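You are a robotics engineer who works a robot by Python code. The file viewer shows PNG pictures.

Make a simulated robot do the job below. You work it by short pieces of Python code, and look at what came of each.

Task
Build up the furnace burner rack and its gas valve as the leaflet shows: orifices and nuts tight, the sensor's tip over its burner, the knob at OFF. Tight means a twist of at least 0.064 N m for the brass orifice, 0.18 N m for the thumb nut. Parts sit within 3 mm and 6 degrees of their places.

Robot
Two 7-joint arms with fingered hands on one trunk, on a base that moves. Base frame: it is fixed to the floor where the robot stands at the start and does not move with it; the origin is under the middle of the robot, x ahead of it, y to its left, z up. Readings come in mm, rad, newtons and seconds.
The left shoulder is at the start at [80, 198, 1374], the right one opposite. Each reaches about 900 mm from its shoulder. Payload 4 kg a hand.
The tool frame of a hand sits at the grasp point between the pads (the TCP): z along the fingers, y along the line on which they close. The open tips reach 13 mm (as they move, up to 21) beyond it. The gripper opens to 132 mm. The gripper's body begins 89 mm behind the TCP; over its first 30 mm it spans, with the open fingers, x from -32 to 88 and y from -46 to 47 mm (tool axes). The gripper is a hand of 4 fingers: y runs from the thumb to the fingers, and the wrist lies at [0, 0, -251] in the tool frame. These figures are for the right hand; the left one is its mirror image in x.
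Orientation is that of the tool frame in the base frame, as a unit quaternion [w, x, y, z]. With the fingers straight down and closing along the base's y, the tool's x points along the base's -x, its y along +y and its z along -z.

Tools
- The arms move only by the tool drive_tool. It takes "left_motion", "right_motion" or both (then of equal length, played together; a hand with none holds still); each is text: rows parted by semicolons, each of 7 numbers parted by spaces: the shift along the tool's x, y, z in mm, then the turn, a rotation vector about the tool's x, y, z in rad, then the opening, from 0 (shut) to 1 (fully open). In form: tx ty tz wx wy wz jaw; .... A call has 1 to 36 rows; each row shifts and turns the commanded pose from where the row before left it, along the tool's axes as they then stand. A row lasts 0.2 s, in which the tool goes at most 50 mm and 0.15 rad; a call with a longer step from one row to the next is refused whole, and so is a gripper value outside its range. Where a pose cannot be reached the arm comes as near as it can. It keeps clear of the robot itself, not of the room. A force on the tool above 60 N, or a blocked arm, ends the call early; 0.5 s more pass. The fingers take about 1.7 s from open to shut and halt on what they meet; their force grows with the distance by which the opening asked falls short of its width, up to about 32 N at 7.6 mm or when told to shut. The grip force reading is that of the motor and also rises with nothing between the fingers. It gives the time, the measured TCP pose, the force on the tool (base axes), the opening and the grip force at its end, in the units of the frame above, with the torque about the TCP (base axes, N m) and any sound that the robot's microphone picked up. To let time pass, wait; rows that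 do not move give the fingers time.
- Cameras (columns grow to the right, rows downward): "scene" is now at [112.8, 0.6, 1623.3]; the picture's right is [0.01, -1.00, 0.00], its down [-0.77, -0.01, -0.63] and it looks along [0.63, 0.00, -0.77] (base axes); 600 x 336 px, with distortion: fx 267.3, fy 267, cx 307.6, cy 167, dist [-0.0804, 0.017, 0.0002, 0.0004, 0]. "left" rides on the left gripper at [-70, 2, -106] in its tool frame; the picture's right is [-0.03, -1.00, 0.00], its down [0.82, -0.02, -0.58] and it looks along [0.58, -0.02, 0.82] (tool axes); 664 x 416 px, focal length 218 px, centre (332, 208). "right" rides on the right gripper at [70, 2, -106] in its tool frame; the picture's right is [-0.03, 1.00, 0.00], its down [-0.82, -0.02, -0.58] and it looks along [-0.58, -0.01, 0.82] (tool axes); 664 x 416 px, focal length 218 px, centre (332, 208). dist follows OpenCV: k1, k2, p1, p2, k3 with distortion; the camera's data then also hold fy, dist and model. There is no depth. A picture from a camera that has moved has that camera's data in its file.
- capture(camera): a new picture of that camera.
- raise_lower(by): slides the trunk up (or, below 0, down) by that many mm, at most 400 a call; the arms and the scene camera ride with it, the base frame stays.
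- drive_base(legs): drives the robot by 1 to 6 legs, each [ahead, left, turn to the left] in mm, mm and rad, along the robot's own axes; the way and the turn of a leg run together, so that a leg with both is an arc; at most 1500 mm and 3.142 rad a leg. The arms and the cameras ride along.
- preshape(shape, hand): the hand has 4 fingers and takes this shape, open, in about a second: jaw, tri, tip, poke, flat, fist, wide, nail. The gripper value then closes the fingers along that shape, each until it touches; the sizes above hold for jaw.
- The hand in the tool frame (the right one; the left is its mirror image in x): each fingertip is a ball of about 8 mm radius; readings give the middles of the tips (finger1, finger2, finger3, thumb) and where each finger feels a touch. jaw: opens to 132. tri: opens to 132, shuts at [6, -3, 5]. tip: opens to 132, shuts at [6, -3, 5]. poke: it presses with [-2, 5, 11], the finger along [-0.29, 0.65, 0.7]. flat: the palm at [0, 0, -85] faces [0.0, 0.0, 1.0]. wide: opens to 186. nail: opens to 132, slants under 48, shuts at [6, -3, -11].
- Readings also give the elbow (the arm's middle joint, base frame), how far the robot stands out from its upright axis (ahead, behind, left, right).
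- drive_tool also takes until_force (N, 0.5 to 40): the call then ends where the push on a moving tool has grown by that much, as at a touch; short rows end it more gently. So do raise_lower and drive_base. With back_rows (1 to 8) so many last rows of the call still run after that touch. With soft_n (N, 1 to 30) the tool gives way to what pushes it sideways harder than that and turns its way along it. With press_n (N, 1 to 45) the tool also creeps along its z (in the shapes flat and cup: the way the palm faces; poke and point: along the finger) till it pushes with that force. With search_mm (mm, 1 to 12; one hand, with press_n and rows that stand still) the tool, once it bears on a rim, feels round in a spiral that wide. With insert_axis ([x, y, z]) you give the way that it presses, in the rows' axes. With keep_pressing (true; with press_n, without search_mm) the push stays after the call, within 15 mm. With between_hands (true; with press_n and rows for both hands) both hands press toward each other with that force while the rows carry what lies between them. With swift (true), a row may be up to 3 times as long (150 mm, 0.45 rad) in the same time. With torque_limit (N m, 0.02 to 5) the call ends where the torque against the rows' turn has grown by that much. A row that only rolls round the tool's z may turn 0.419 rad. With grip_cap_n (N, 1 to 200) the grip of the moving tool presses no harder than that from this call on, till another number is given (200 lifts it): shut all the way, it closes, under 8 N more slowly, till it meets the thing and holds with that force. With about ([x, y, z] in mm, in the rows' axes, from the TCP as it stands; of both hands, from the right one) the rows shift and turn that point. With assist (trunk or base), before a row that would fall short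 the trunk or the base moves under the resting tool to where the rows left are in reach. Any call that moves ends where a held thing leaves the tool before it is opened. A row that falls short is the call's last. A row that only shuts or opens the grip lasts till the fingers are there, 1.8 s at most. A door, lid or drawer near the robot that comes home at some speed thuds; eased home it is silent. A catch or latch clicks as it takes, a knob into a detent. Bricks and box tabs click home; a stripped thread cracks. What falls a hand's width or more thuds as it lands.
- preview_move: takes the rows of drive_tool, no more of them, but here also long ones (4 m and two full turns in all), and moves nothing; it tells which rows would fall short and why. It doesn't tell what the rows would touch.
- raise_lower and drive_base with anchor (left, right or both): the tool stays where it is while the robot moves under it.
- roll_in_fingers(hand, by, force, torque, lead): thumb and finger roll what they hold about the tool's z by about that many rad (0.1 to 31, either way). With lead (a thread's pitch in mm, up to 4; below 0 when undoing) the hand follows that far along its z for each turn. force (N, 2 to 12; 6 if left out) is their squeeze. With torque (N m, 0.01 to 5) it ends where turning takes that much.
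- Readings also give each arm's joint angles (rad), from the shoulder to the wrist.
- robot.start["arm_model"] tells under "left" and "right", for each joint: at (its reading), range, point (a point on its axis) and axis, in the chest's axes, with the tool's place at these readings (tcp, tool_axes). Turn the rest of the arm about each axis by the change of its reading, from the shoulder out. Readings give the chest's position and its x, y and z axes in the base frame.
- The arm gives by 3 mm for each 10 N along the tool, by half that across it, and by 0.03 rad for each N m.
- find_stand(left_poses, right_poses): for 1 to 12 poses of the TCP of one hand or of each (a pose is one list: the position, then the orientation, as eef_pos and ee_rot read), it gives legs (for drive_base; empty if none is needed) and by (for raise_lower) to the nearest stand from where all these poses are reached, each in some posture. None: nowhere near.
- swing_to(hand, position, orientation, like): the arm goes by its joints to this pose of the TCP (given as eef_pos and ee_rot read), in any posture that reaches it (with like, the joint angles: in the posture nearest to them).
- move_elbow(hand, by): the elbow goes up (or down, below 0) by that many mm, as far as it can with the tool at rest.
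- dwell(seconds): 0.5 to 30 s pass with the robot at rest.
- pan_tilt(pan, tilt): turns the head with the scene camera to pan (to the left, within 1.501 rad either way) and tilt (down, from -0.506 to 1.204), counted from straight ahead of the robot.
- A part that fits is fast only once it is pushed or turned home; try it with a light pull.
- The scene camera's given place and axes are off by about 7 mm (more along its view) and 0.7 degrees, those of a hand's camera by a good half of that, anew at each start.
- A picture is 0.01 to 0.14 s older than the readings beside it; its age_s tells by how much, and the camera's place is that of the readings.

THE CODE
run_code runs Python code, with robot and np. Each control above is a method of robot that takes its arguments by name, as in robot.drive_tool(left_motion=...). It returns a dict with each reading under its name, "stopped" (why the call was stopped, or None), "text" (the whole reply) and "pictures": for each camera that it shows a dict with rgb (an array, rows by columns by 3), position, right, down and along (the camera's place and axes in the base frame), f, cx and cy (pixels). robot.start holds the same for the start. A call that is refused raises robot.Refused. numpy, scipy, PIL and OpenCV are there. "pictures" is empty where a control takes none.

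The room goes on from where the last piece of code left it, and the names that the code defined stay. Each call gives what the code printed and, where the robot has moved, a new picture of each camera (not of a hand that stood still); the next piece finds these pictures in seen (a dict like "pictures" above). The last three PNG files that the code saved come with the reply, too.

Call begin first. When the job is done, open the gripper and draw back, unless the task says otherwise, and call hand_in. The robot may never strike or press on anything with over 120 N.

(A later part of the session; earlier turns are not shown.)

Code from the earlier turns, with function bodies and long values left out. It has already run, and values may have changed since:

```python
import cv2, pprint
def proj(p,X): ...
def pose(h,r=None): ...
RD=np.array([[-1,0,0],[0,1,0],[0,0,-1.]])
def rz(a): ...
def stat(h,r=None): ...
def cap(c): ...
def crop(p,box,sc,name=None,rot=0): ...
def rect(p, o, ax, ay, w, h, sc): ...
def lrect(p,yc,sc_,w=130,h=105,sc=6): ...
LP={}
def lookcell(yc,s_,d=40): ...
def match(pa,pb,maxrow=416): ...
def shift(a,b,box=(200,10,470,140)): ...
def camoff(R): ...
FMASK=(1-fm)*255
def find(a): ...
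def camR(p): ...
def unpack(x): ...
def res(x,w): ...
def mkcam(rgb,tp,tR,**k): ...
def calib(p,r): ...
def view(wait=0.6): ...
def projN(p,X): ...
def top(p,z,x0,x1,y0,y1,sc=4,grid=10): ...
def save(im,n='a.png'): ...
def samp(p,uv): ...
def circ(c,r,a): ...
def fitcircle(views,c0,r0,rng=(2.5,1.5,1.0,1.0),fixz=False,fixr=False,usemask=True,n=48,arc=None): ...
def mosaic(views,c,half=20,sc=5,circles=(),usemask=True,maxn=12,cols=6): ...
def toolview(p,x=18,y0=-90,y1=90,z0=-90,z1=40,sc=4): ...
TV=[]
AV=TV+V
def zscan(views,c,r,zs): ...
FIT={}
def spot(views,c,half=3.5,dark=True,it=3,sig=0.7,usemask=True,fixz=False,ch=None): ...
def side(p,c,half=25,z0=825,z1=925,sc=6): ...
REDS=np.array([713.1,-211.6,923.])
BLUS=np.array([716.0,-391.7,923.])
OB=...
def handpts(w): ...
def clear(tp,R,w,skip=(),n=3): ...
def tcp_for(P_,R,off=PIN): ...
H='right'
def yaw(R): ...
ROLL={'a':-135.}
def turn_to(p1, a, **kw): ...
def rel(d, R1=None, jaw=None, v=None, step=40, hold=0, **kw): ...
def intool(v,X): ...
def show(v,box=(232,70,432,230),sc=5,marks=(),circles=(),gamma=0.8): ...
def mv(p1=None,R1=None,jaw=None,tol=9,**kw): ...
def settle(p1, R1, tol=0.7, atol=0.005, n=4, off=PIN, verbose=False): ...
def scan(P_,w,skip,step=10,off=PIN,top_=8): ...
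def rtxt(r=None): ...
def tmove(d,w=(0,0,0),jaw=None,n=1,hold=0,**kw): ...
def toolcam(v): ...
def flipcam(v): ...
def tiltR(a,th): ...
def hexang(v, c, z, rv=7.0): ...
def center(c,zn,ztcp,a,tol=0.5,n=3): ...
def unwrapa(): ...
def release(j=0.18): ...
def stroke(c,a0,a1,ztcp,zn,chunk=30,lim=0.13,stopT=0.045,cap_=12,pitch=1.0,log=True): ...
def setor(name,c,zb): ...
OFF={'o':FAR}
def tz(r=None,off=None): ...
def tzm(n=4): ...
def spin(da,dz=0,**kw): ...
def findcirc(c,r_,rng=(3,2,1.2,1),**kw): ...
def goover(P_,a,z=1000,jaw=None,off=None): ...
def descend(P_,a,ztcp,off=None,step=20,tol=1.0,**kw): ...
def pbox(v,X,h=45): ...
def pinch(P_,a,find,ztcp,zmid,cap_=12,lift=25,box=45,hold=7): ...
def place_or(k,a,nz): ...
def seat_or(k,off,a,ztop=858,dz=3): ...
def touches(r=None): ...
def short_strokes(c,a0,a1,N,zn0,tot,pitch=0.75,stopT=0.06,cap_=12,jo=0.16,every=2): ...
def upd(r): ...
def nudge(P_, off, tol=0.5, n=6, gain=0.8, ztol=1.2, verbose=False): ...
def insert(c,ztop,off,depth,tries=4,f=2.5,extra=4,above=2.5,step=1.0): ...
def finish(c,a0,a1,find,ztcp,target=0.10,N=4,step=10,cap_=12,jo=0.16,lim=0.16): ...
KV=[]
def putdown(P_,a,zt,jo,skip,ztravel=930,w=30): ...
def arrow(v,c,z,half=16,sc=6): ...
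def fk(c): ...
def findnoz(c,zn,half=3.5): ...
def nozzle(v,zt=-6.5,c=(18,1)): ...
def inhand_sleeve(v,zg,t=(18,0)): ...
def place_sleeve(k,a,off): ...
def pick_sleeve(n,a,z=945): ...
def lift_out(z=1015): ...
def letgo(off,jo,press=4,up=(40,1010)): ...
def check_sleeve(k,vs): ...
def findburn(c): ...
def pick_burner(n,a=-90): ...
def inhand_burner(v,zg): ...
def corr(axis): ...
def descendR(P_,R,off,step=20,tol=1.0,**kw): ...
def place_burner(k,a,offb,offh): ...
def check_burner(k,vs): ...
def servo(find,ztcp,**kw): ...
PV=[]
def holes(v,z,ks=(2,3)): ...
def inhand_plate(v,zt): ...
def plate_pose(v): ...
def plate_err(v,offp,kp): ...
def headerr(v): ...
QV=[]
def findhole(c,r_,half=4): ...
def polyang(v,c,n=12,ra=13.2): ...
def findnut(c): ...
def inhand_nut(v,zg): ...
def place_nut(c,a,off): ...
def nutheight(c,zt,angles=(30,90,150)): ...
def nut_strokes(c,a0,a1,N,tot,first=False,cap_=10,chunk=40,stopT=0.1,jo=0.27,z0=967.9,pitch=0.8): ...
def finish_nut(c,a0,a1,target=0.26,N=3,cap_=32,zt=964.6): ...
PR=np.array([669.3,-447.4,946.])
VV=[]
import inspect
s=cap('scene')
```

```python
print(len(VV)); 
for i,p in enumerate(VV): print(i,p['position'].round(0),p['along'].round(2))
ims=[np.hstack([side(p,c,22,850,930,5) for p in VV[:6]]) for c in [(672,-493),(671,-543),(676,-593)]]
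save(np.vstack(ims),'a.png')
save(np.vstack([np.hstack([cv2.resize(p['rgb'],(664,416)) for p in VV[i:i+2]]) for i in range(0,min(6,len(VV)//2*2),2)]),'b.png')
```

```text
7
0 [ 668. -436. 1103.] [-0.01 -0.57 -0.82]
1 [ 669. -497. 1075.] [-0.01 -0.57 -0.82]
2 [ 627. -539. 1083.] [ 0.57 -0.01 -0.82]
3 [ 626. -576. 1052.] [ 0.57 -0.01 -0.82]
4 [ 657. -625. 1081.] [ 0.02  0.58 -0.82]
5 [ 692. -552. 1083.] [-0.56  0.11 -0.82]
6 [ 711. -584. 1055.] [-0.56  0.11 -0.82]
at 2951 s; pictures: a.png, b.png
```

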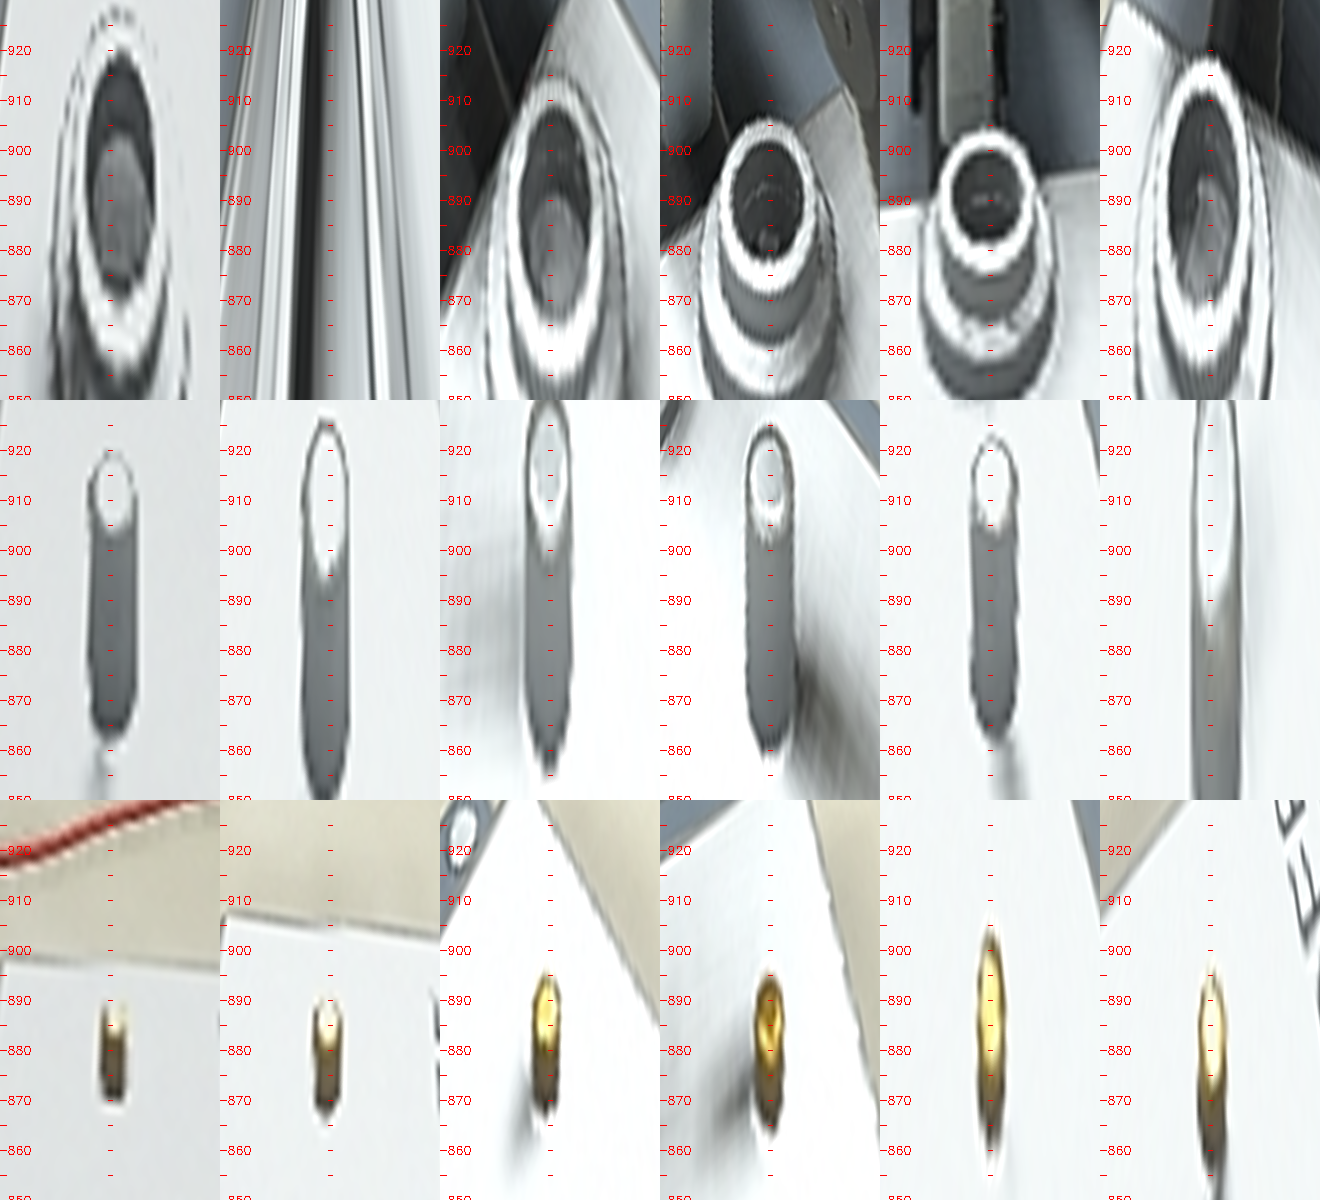

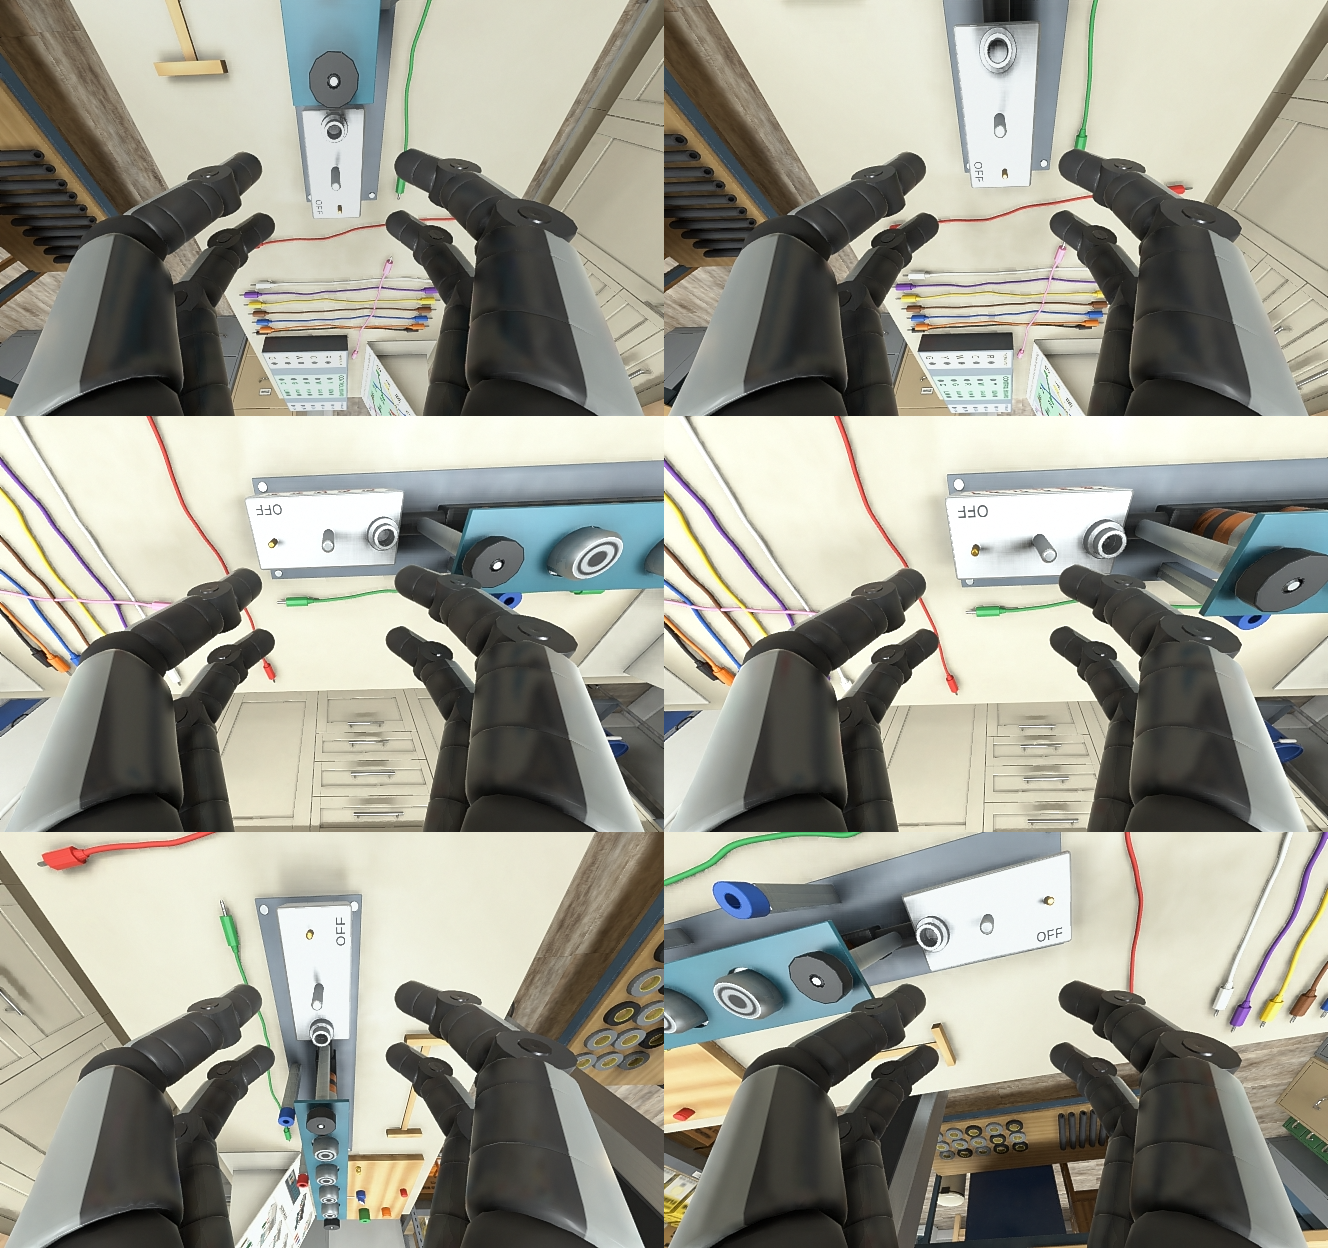

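```python
for nm,c,r_ in [('towi',(672,-493,891),7.0),('towo',(672,-493,891),10),('pin',(671,-543,912),4.7),('stem',(676,-593,886),2.8)]:
    x,e,n=fitcircle(VV,c,r_,rng=(2,1.5,1,1),usemask=False); FIT[nm]=x; print(nm,x.round(2),e,n)
ims=[mosaic(VV,FIT[k][:3],18,5,circles=[FIT[k]],usemask=False,maxn=7,cols=7) for k in ['towi','towo','pin','stem']]
save(np.vstack(ims),'a.png')
print(type(LP), len(LP) if hasattr(LP,'__len__') else None)
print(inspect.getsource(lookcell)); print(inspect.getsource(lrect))
import os; print(os.listdir('.'))
```

```text
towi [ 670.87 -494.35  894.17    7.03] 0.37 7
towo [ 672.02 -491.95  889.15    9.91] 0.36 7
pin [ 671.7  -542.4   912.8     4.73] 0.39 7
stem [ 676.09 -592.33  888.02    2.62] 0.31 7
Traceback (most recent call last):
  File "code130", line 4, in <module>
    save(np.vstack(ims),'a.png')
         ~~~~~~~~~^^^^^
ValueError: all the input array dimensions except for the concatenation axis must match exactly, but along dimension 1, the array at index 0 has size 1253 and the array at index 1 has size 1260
at 2951 s; pictures: none, as the robot has not moved
```

```python
def vst(ims):
    w=max(i.shape[1] for i in ims); return np.vstack([np.pad(i,((0,0),(0,w-i.shape[1]),(0,0))) for i in ims])
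def hst(ims):
    h=max(i.shape[0] for i in ims); return np.hstack([np.pad(i,((0,h-i.shape[0]),(0,0),(0,0))) for i in ims])
save(vst(ims),'a.png')
print(type(LP), len(LP) if hasattr(LP,'__len__') else None, LP.keys() if hasattr(LP,'keys') else '')
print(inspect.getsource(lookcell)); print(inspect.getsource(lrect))
import os; print(os.listdir('.'))
```

```text
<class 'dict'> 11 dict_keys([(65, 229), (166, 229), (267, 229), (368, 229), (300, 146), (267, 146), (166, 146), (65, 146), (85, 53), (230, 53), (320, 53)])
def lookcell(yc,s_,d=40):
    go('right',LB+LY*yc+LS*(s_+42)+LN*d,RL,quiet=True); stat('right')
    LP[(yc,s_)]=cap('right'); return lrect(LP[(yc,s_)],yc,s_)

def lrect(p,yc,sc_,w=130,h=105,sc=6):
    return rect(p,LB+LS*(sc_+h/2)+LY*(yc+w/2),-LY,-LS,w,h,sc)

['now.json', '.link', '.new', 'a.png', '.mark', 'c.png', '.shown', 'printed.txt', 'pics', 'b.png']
at 2951 s; pictures: a.png
```

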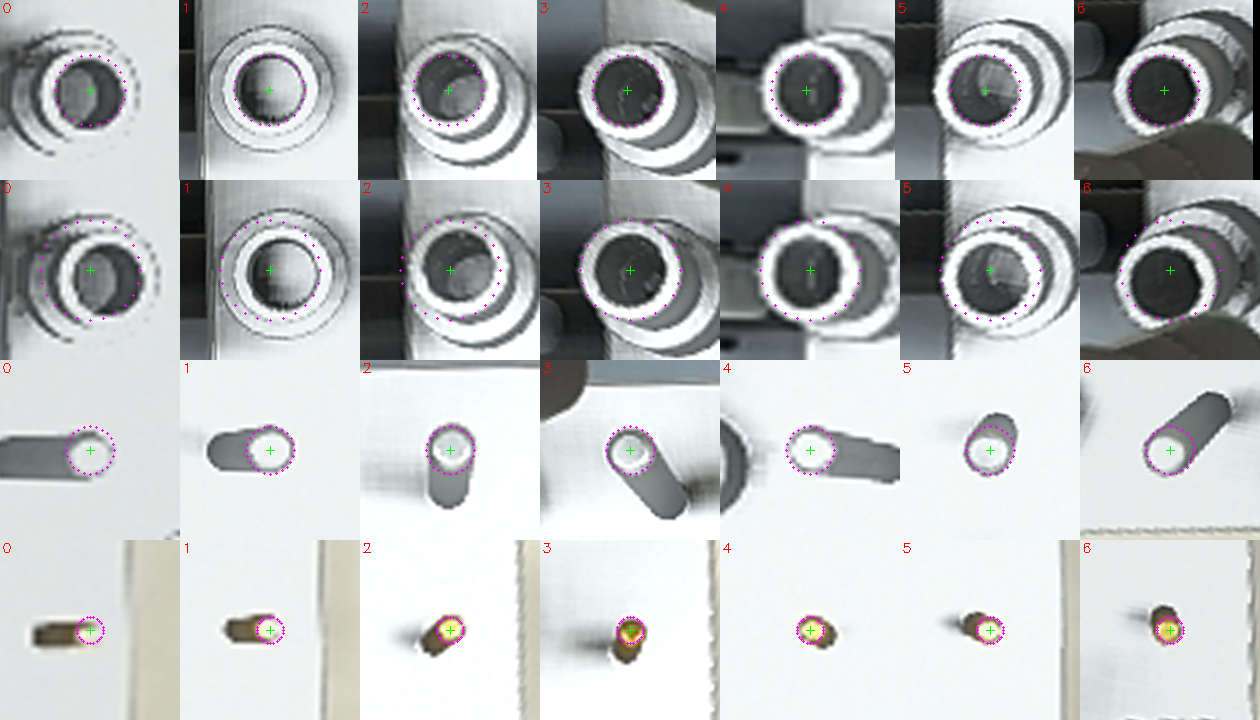

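```python
save(np.hstack([lrect(LP[k],k[0],k[1]) for k in [(166,146),(65,146)]]),'a.png')
save(np.hstack([lrect(LP[k],k[0],k[1]) for k in [(320,53),(230,53)]]),'b.png')
save(lrect(LP[(85,53)],85,53,w=170,h=105,sc=7),'c.png')
```

```text
at 2951 s; pictures: a.png, b.png, c.png
```

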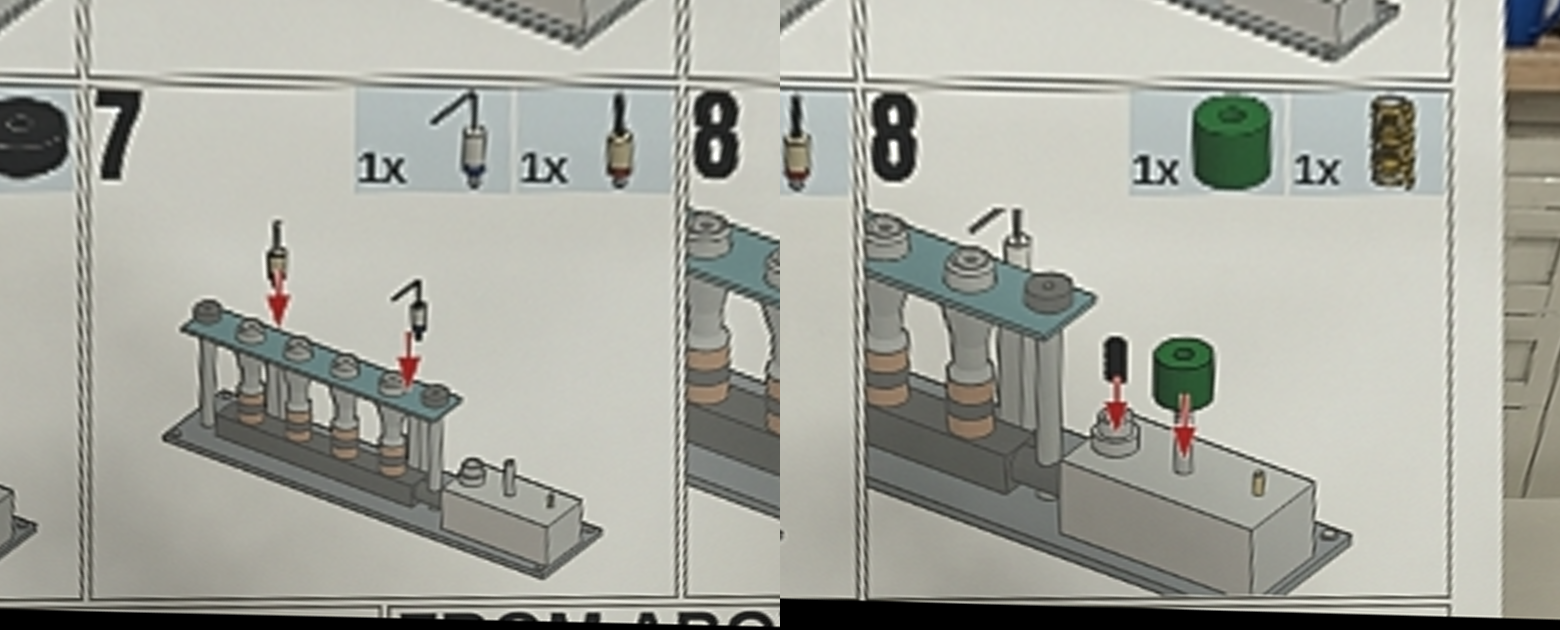

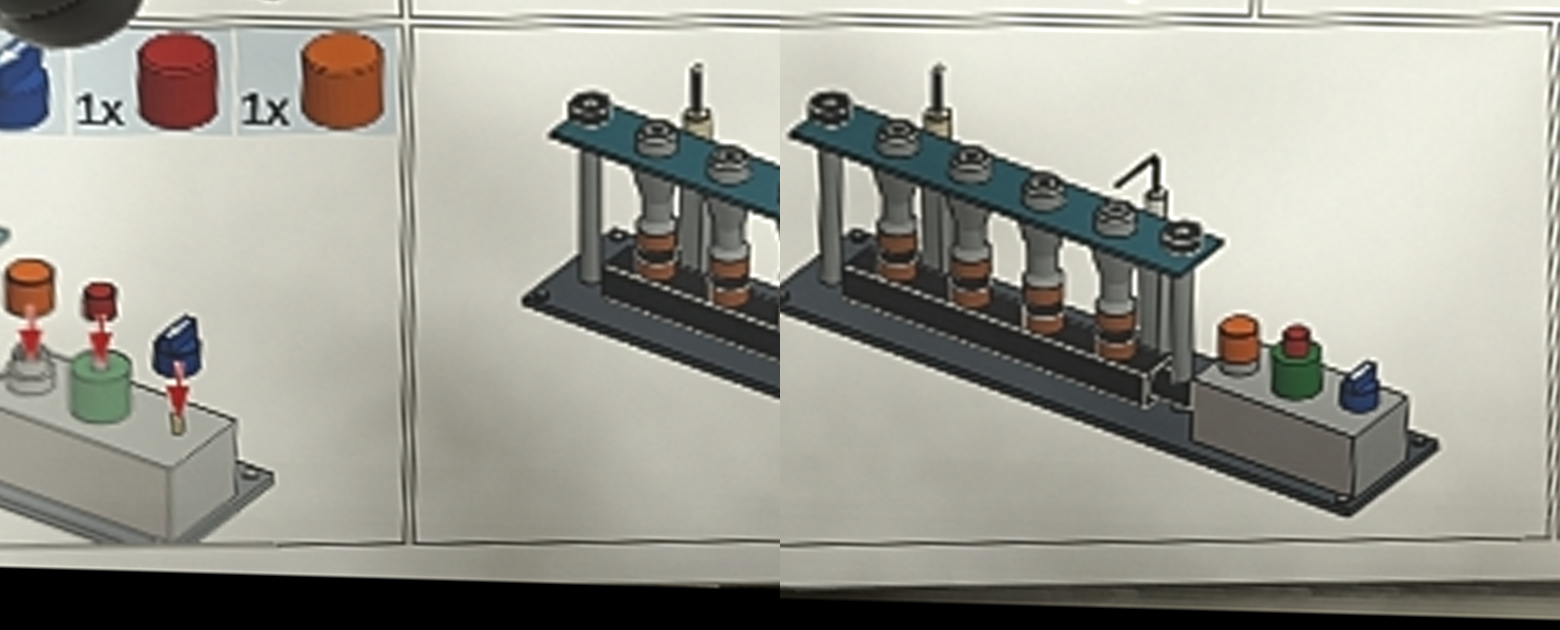

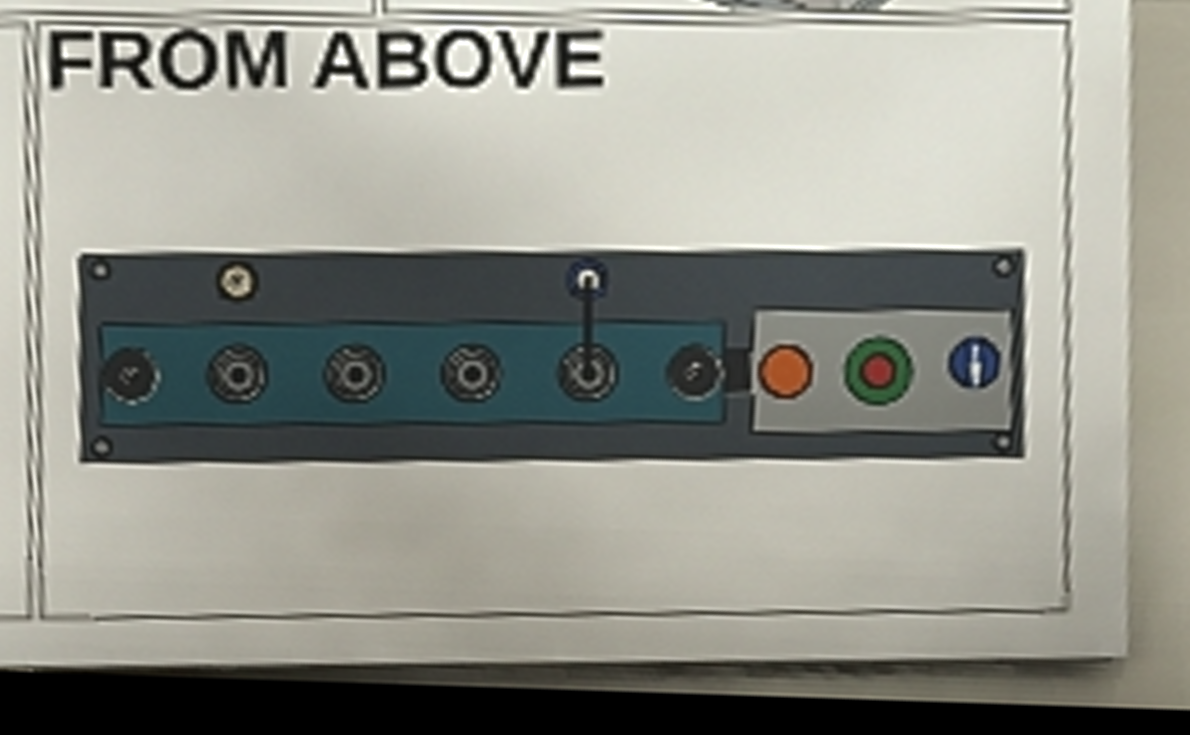

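```python
TOW=FIT['towi'][:3].copy(); PINV=FIT['pin'][:3].copy(); STEM=FIT['stem'][:3].copy()
OB['tow']=(TOW[0],TOW[1],13,894.5); OB['vpin']=(PINV[0],PINV[1],5,913); OB['stem']=(STEM[0],STEM[1],3,888)
SEN=np.array([663.3,-77.6,864.2]); IGN=np.array([662.5,-11.8,864.0]); print(FIT['sen'],FIT['ign'],FIT['blueSi'],FIT['redSi'],FIT['blueS'],FIT['redS'])
R=rz(0)@RD
sk=['sen']+['sent%d'%i for i in range(12)]
print(clear(tcp_for([*SEN[:2],859],R),R,32,sk,4))
print(clear(tcp_for([*IGN[:2],859],R),R,34,['ign','ignt']+sk,4))
print(clear(tcp_for([*BLUS[:2],947],R),R,32,['blueS'],4))
print(clear(tcp_for([*REDS[:2],947],R),R,34,['redS'],4))
p0,R0=pose(H); mv([p0[0],p0[1],1020],R0); unwrapa(); print(ROLL)
turn_to([620,-330,1020],60); turn_to([640,-100,1020],0,jaw=0.25)
goover(SEN,0,z=1000); v=descend(SEN,0,940); stat(H)
save(hst([show(v,pbox(v,SEN+[0,0,0],70),5,circles=[np.r_[SEN,7]]),v['rgb']]))
```

```text
[663.325 -77.566 864.226   6.869] [662.495 -11.775 864.027   8.835] [ 715.859 -391.727  922.937    3.972] [ 712.948 -211.536  923.211    5.357] [ 715.714 -391.612  923.021    9.953] [ 712.813 -211.369  923.273    9.917]
[(2.9, 'ignt'), (4.3, 'plate0'), (5.8, 'nutL'), (7.9, 'platec1')]
[(38.7, 'leaflet'), (54.2, 'spring'), (60.7, 'knobf-1'), (64.4, 'knob')]
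[(14.2, 'plate17'), (14.9, 'plate13'), (15.2, 'plate16'), (16.1, 'plate14')]
[(13.8, 'plate5'), (14.6, 'plate1'), (15.2, 'plate4'), (15.9, 'plate2')]
{'a': np.float64(170.22479843866304)}
right t 2962.4 p [682.  -77.9 939.8] z [ 0.    -0.003 -1.   ] y [ 0.002  1.    -0.003] F [ 0.4 -0.5  0.7] T [-0.01  0.03 -0.03] w 31.6 g 0.1 stop None
at 2962 s; pictures: scene, right, a.png
```

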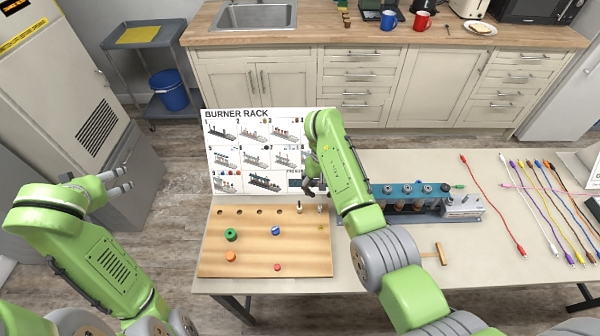

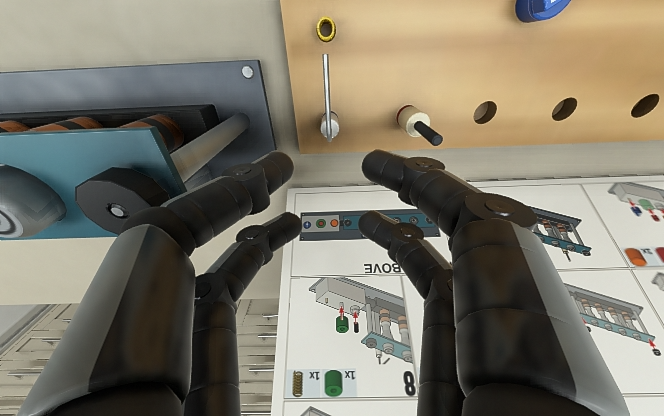

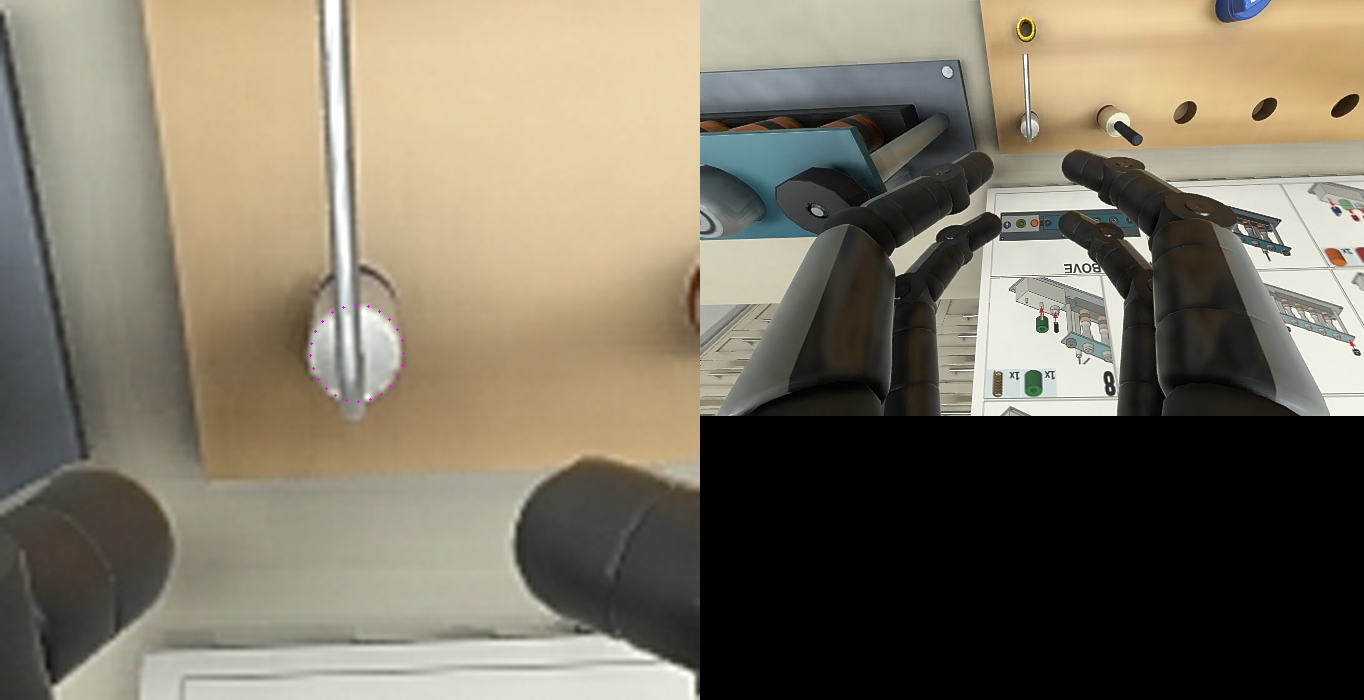

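```python
p0,R0=pose(H); mv([p0[0],p0[1]+10,985],R0)
for a in (-30,-15,0,10,20,30,45,60):
    R=rz(a)@RD
    print(a,'ign',clear(tcp_for([*IGN[:2],857],R),R,28,['ign','ignt'],2),'sen',min(clear(tcp_for([*SEN[:2],z],R),R,24,['ign','ignt']+sk,1)[0] for z in range(857,960,5)),'blue',clear(tcp_for([*BLUS[:2],945],R),R,24,['blueS'],1),'red',clear(tcp_for([*REDS[:2],945],R),R,28,['redS'],1))
# side views of both parts from stored views
cand=[p for L_ in (TV,AV,QV,KV,PV) for p in (L_ if isinstance(L_,list) else [])]
def goodviews(c,cand,dmax=230):
    o=[]
    for p in cand:
        if not isinstance(p,dict) or 'position' not in p: continue
        d=np.array(c)-p['position']
        if d@p['along']<40 or np.linalg.norm(d)>dmax: continue
        u,v_=proj(p,c)
        if 20<u<644 and 20<v_<396 and FMASK[int(v_),int(u)]: o.append((np.hypot(*d[:2])/abs(d[2]),p))
    return [p for _,p in sorted(o,key=lambda t:-t[0])]
save(vst([hst([side(p,c,18,825,910,6) for p in goodviews([c[0],c[1],850],cand)[:6]]) for c in (IGN,SEN)]))
```

```text
-30 ign [(-0.7, 'sent0'), (2.1, 'sent1')] sen (-4.5, 'plate0') blue [(2.2, 'plate16')] red [(0.9, 'plate5')]
-15 ign [(8.8, 'sent3'), (9.0, 'sent4')] sen (-1.6, 'platec1') blue [(7.7, 'plate17')] red [(6.7, 'plate5')]
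0 ign [(7.2, 'sent0'), (7.5, 'sent1')] sen (6.6, 'plate0') blue [(14.2, 'plate17')] red [(13.7, 'plate5')]
10 ign [(9.0, 'sent0'), (10.7, 'sent1')] sen (7.8, 'plate0') blue [(10.4, 'plate13')] red [(9.8, 'plate1')]
20 ign [(14.2, 'sent0'), (16.6, 'sent1')] sen (9.9, 'platec1') blue [(6.3, 'plate13')] red [(5.3, 'plate1')]
30 ign [(21.2, 'sent0'), (23.9, 'sent1')] sen (12.3, 'platec1') blue [(2.7, 'plate13')] red [(1.5, 'plate1')]
45 ign [(32.2, 'sen'), (32.6, 'sent0')] sen (3.1, 'platec0') blue [(-2.4, 'plate14')] red [(-3.7, 'plate2')]
60 ign [(35.2, 'leaflet'), (40.6, 'sen')] sen (-3.0, 'plate0') blue [(-5.5, 'plate14')] red [(-7.4, 'plate2')]
at 2963 s; pictures: scene, right, a.png
```

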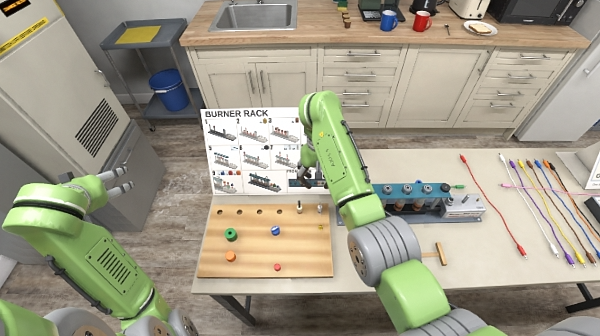

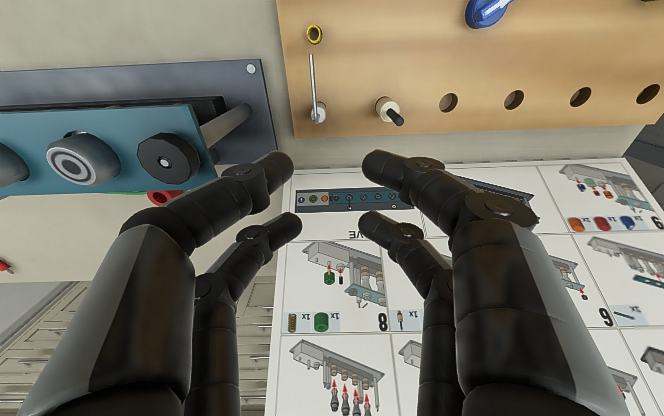

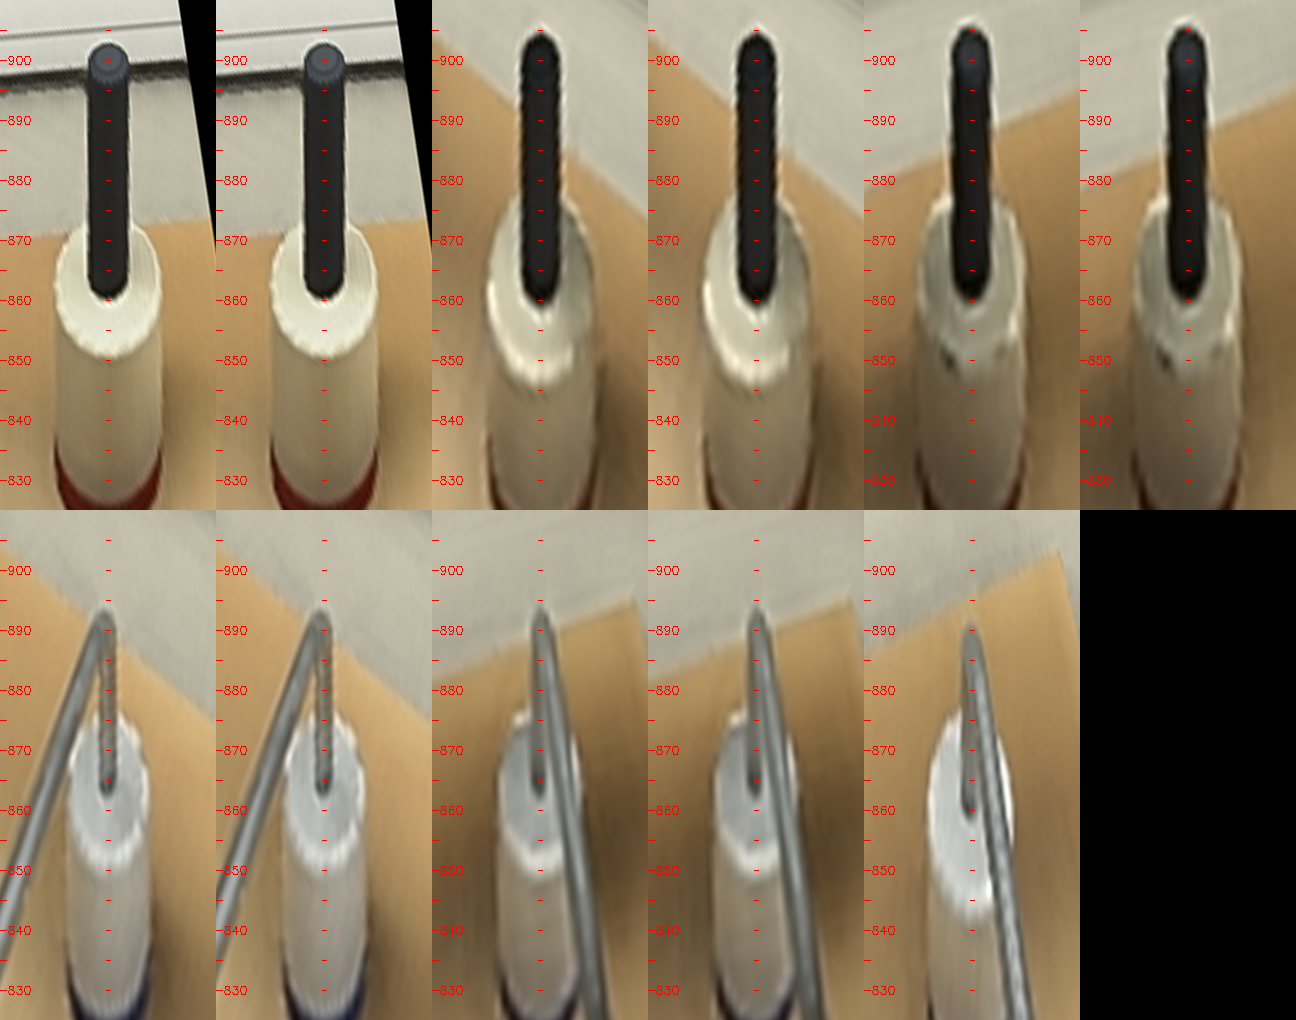

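```python
goover(IGN,20,z=985,jaw=0.225)
v,t,zg=pinch(IGN,20,findcirc(IGN,8.83,arc=(50,180)),862,915,cap_=14,lift=30,box=55); print(t,zg)
```

```text
servo [663.1 -11.6 864. ] [0.3 0.1] 1.6
  servo [662.4 -11.4 864. ] [1.1 0.1] -0.1
  servo [663.3 -11.1 864. ] [-0.9 -0.6] -1.0
  servo [663.3 -11.4 864. ] [-0.4 -0. ] 0.9
touch None
grip 14.0 [[18.4, 11.3, 4.6], None, None, [17.6, -7.4, 5.5]] [679.979  -5.537 862.71 ]
[[18.7, 10.7, 5.3], None, None, [18.5, -6.7, 4.7]] 13.8
[17.614 -0.033 -1.081] 862.7096359209952
at 2981 s; pictures: scene, right, a.png
```

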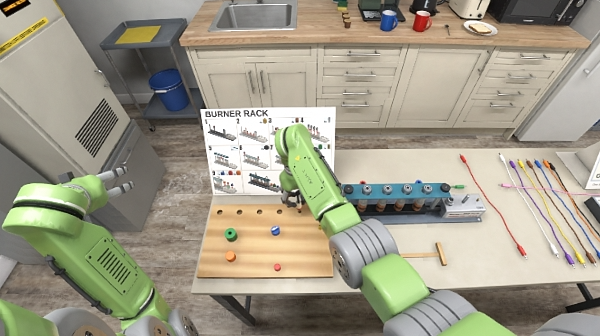

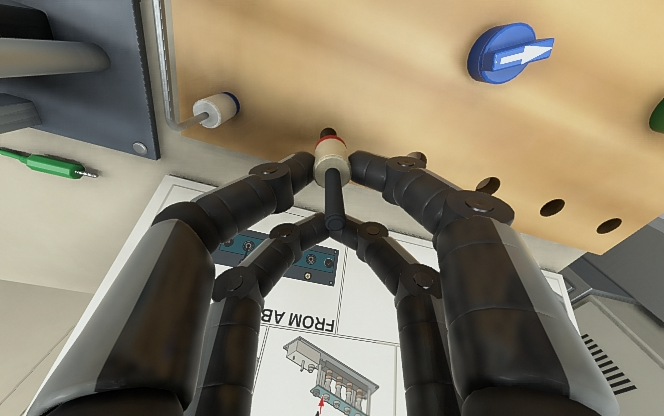

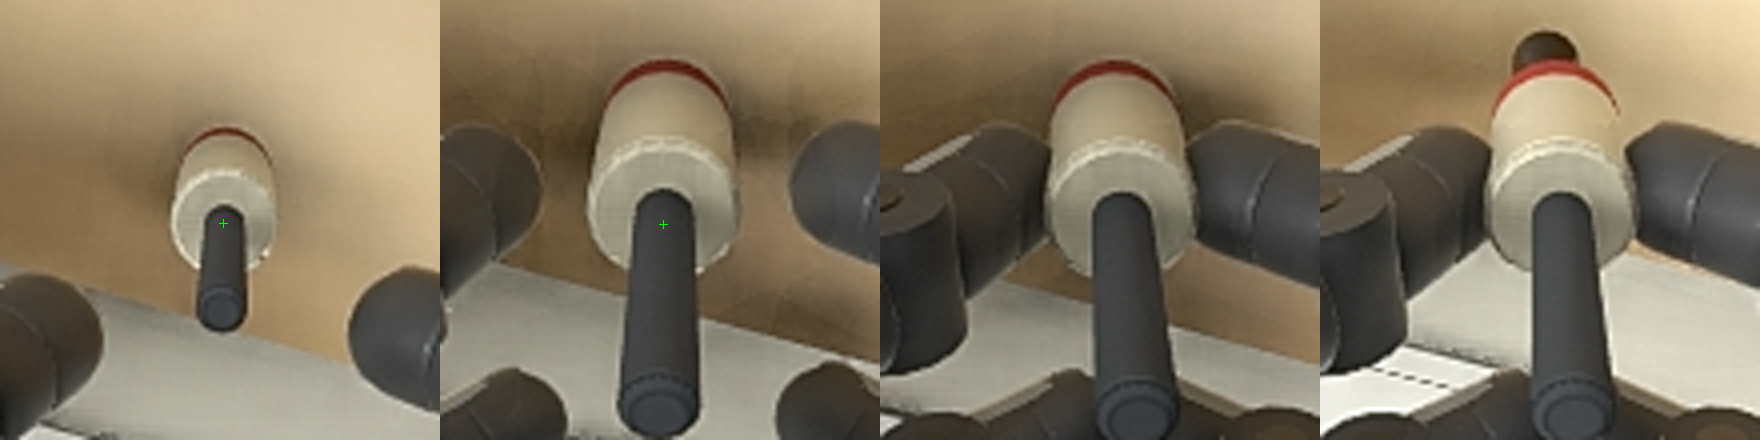

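```python
p0,R0=pose(H); mv([p0[0],p0[1],960],R0); v=view(); f=flipcam(v)
c1=fitcircle([f],[-17.6,1.2,1.3],8.83,rng=(4,3,2,1),fixz=True,fixr=True,usemask=False,arc=(40,180))
c2=fitcircle([f],[-17.6,1.5,37],3.3,rng=(6,4,2,1),fixz=True,fixr=True,usemask=False,arc=(0,100))
c3=fitcircle([f],[-17.6,1.2,-28.4],8.83,rng=(3,2,1),fixz=True,fixr=True,usemask=False,arc=(115,180))
print(c1,c2,c3)
cs=[c1[0],c2[0],c3[0]]+[np.r_[c3[0][:2],z,4.8] for z in (-44,)]
save(hst([show(f,(290,110,380,240),8,circles=cs),show(f,(290,110,380,240),8)]))
```

```text
(array([-17.451,   1.996,   1.3  ,   8.83 ]), 0.33, 1) (array([-18.405,   2.841,  37.   ,   3.3  ]), 0.16, 1) (array([-17.518,   2.311, -28.4  ,   8.83 ]), 0.29, 1)
at 2983 s; pictures: scene, right, a.png
```

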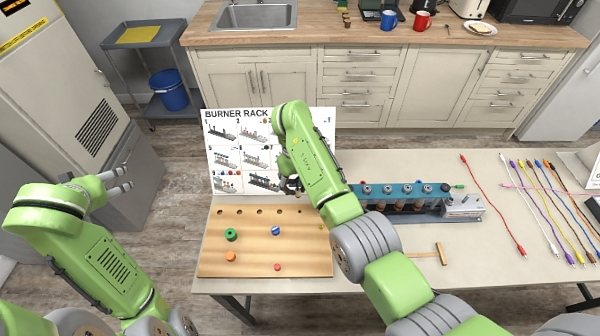

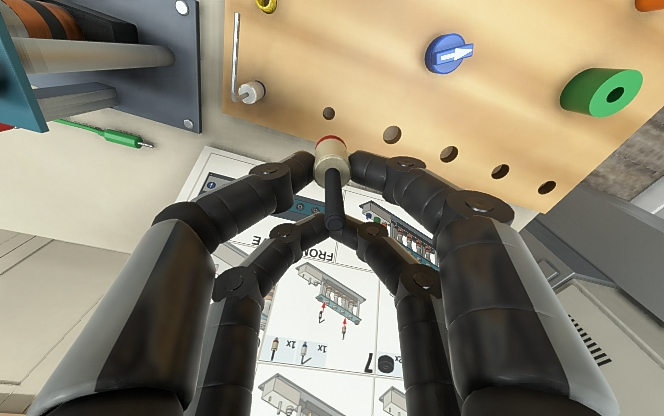

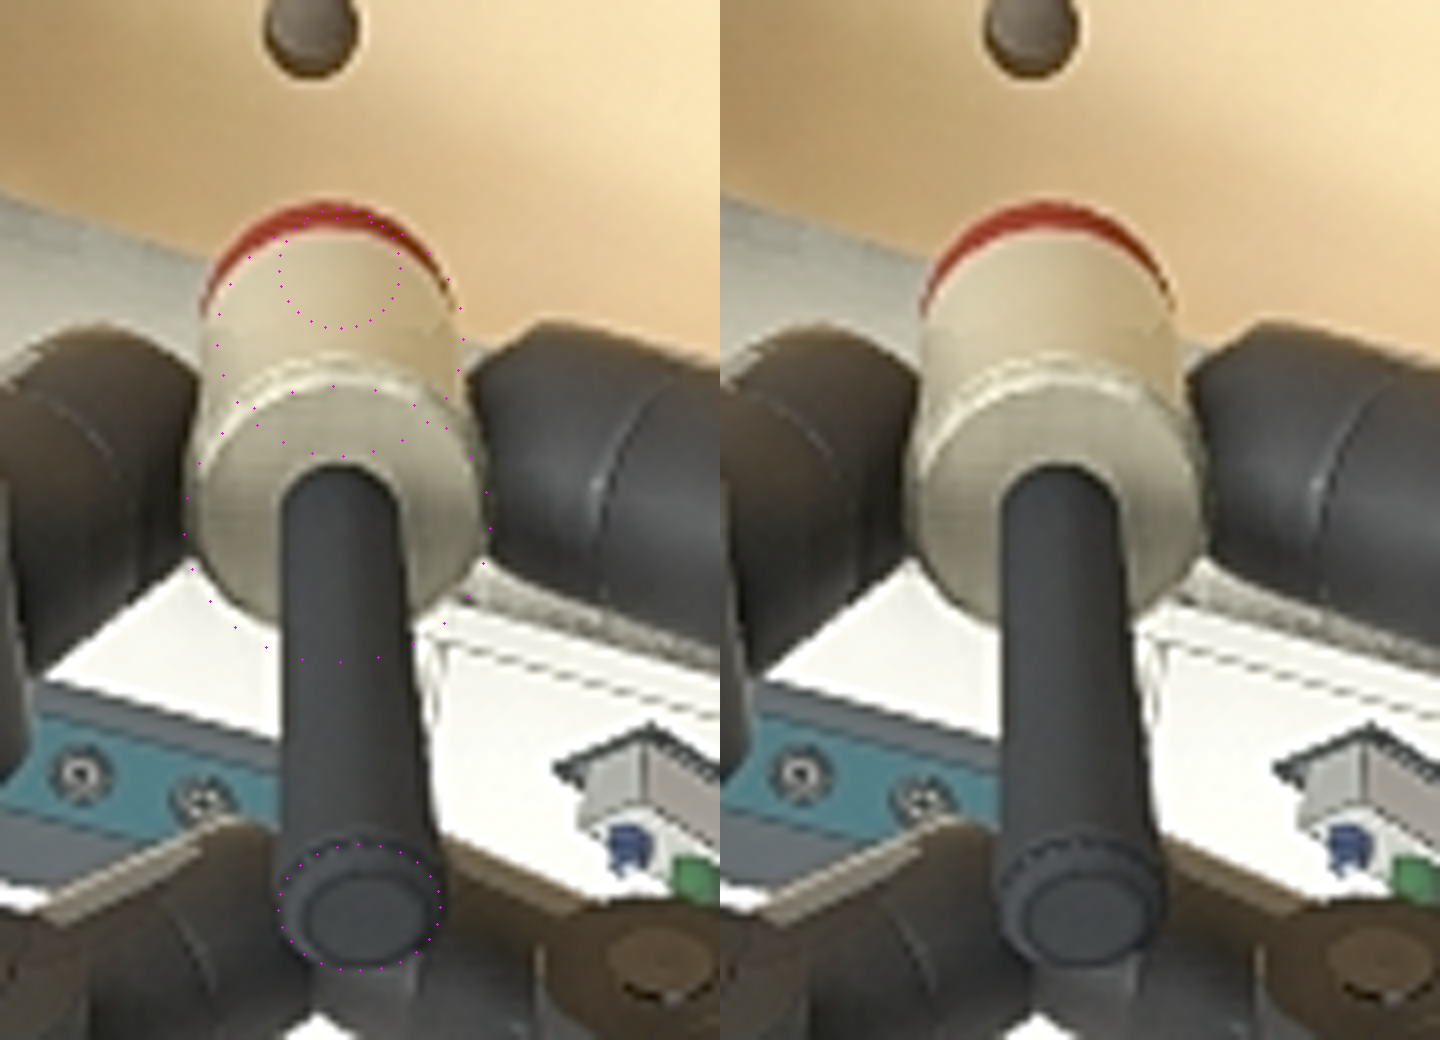

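```python
offI=np.array([18.3,1.4,40.4]); RS=FIT['redSi'][:3].copy(); BS=FIT['blueSi'][:3].copy()
goover(RS,0,z=1030,off=offI)
v=view(); x=fitcircle([v],RS,9.92,rng=(3,2,1),fixz=True,fixr=True,usemask=False); print(x)
im0=show(v,(272,60,392,230),5,circles=[np.r_[RS,9.92],np.r_[RS,5.36]])
v=descendR([*RS[:2],945],RD,offI,step=12,until_force=4); stat(H)
im1=show(v,(272,60,392,230),5,circles=[np.r_[RS,9.92],np.r_[RS,5.36]])
save(hst([im0,im1]))
```

```text
(array([ 713.234, -211.628,  923.211,    9.92 ]), 0.1, 1)
right t 2989.7 p [ 731.3 -211.9  986.1] z [-0.001 -0.004 -1.   ] y [-0.001  1.    -0.004] F [ 0.1 -0.1 -0.3] T [ 0.03 -0.   -0.01] w 6.9 g 13.4 stop None
at 2990 s; pictures: scene, right, a.png
```

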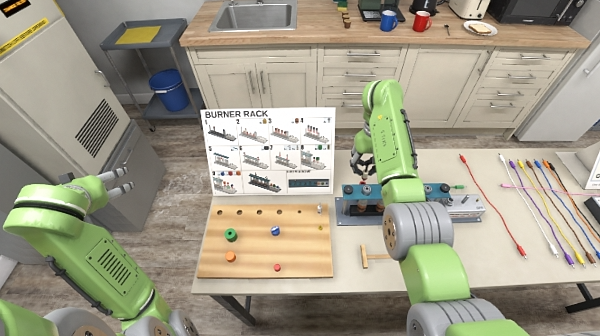

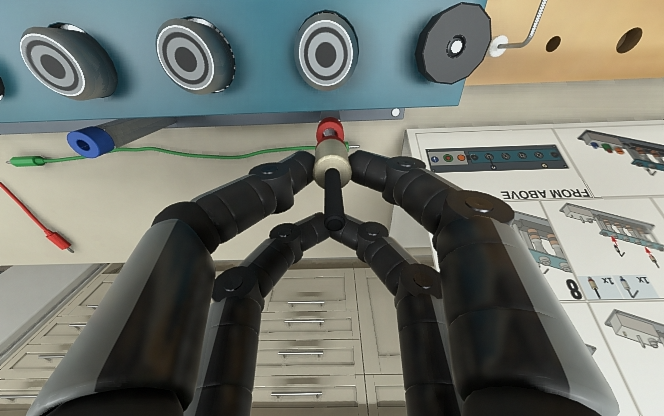

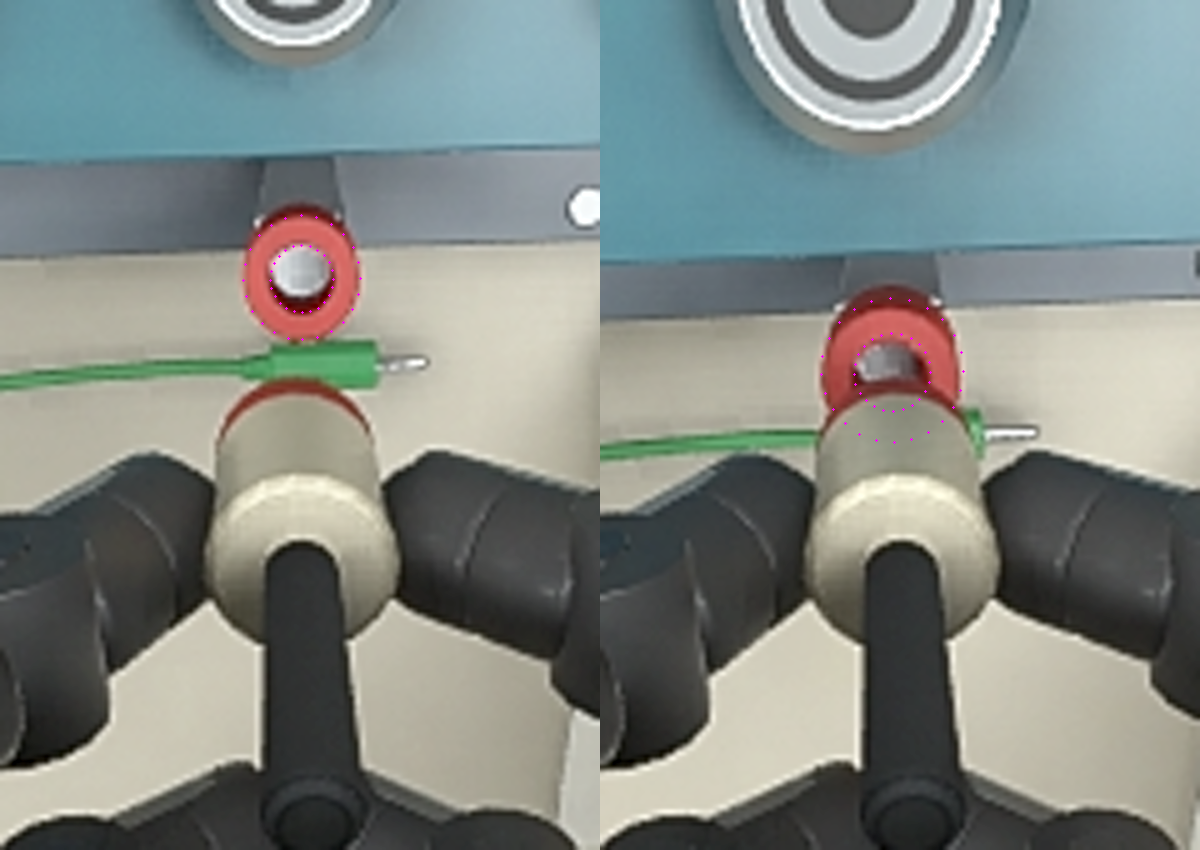

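```python
RS2=np.array([713.2,-211.6,923.2])
v,ok=insert(RS2,923.2,offI,12,f=2.5,step=1.0,above=5,extra=4,tries=3); print(ok); stat(H); print(touches())
save(show(v,(272,90,392,240),6,circles=[np.r_[RS2,9.92]]))
```

```text
try 0 e [0.1 0.2 0.2] bottom [ 712.6 -211.2  918. ] F [1.2 0.5 0.8] True
try 1 e [-0.1  0.2  0.7] bottom [ 713.3 -212.1  918.3] F [0.4 0.6 0.5] True
try 2 e [ 0.4  0.2 -1.1] bottom [ 713.1 -212.3  917.2] F [-0.3 -0.7  0.1] True
False
right t 3010.5 p [ 730.5 -212.2  969.9] z [-0.001 -0.004 -1.   ] y [-0.001  1.    -0.004] F [0.1 0.4 0.4] T [-0.02 -0.01 -0.01] w 7.0 g 13.4 stop None
[[18.7, 10.8, 4.3], None, None, [18.3, -6.2, 4.4]]
at 3011 s; pictures: scene, right, a.png
```

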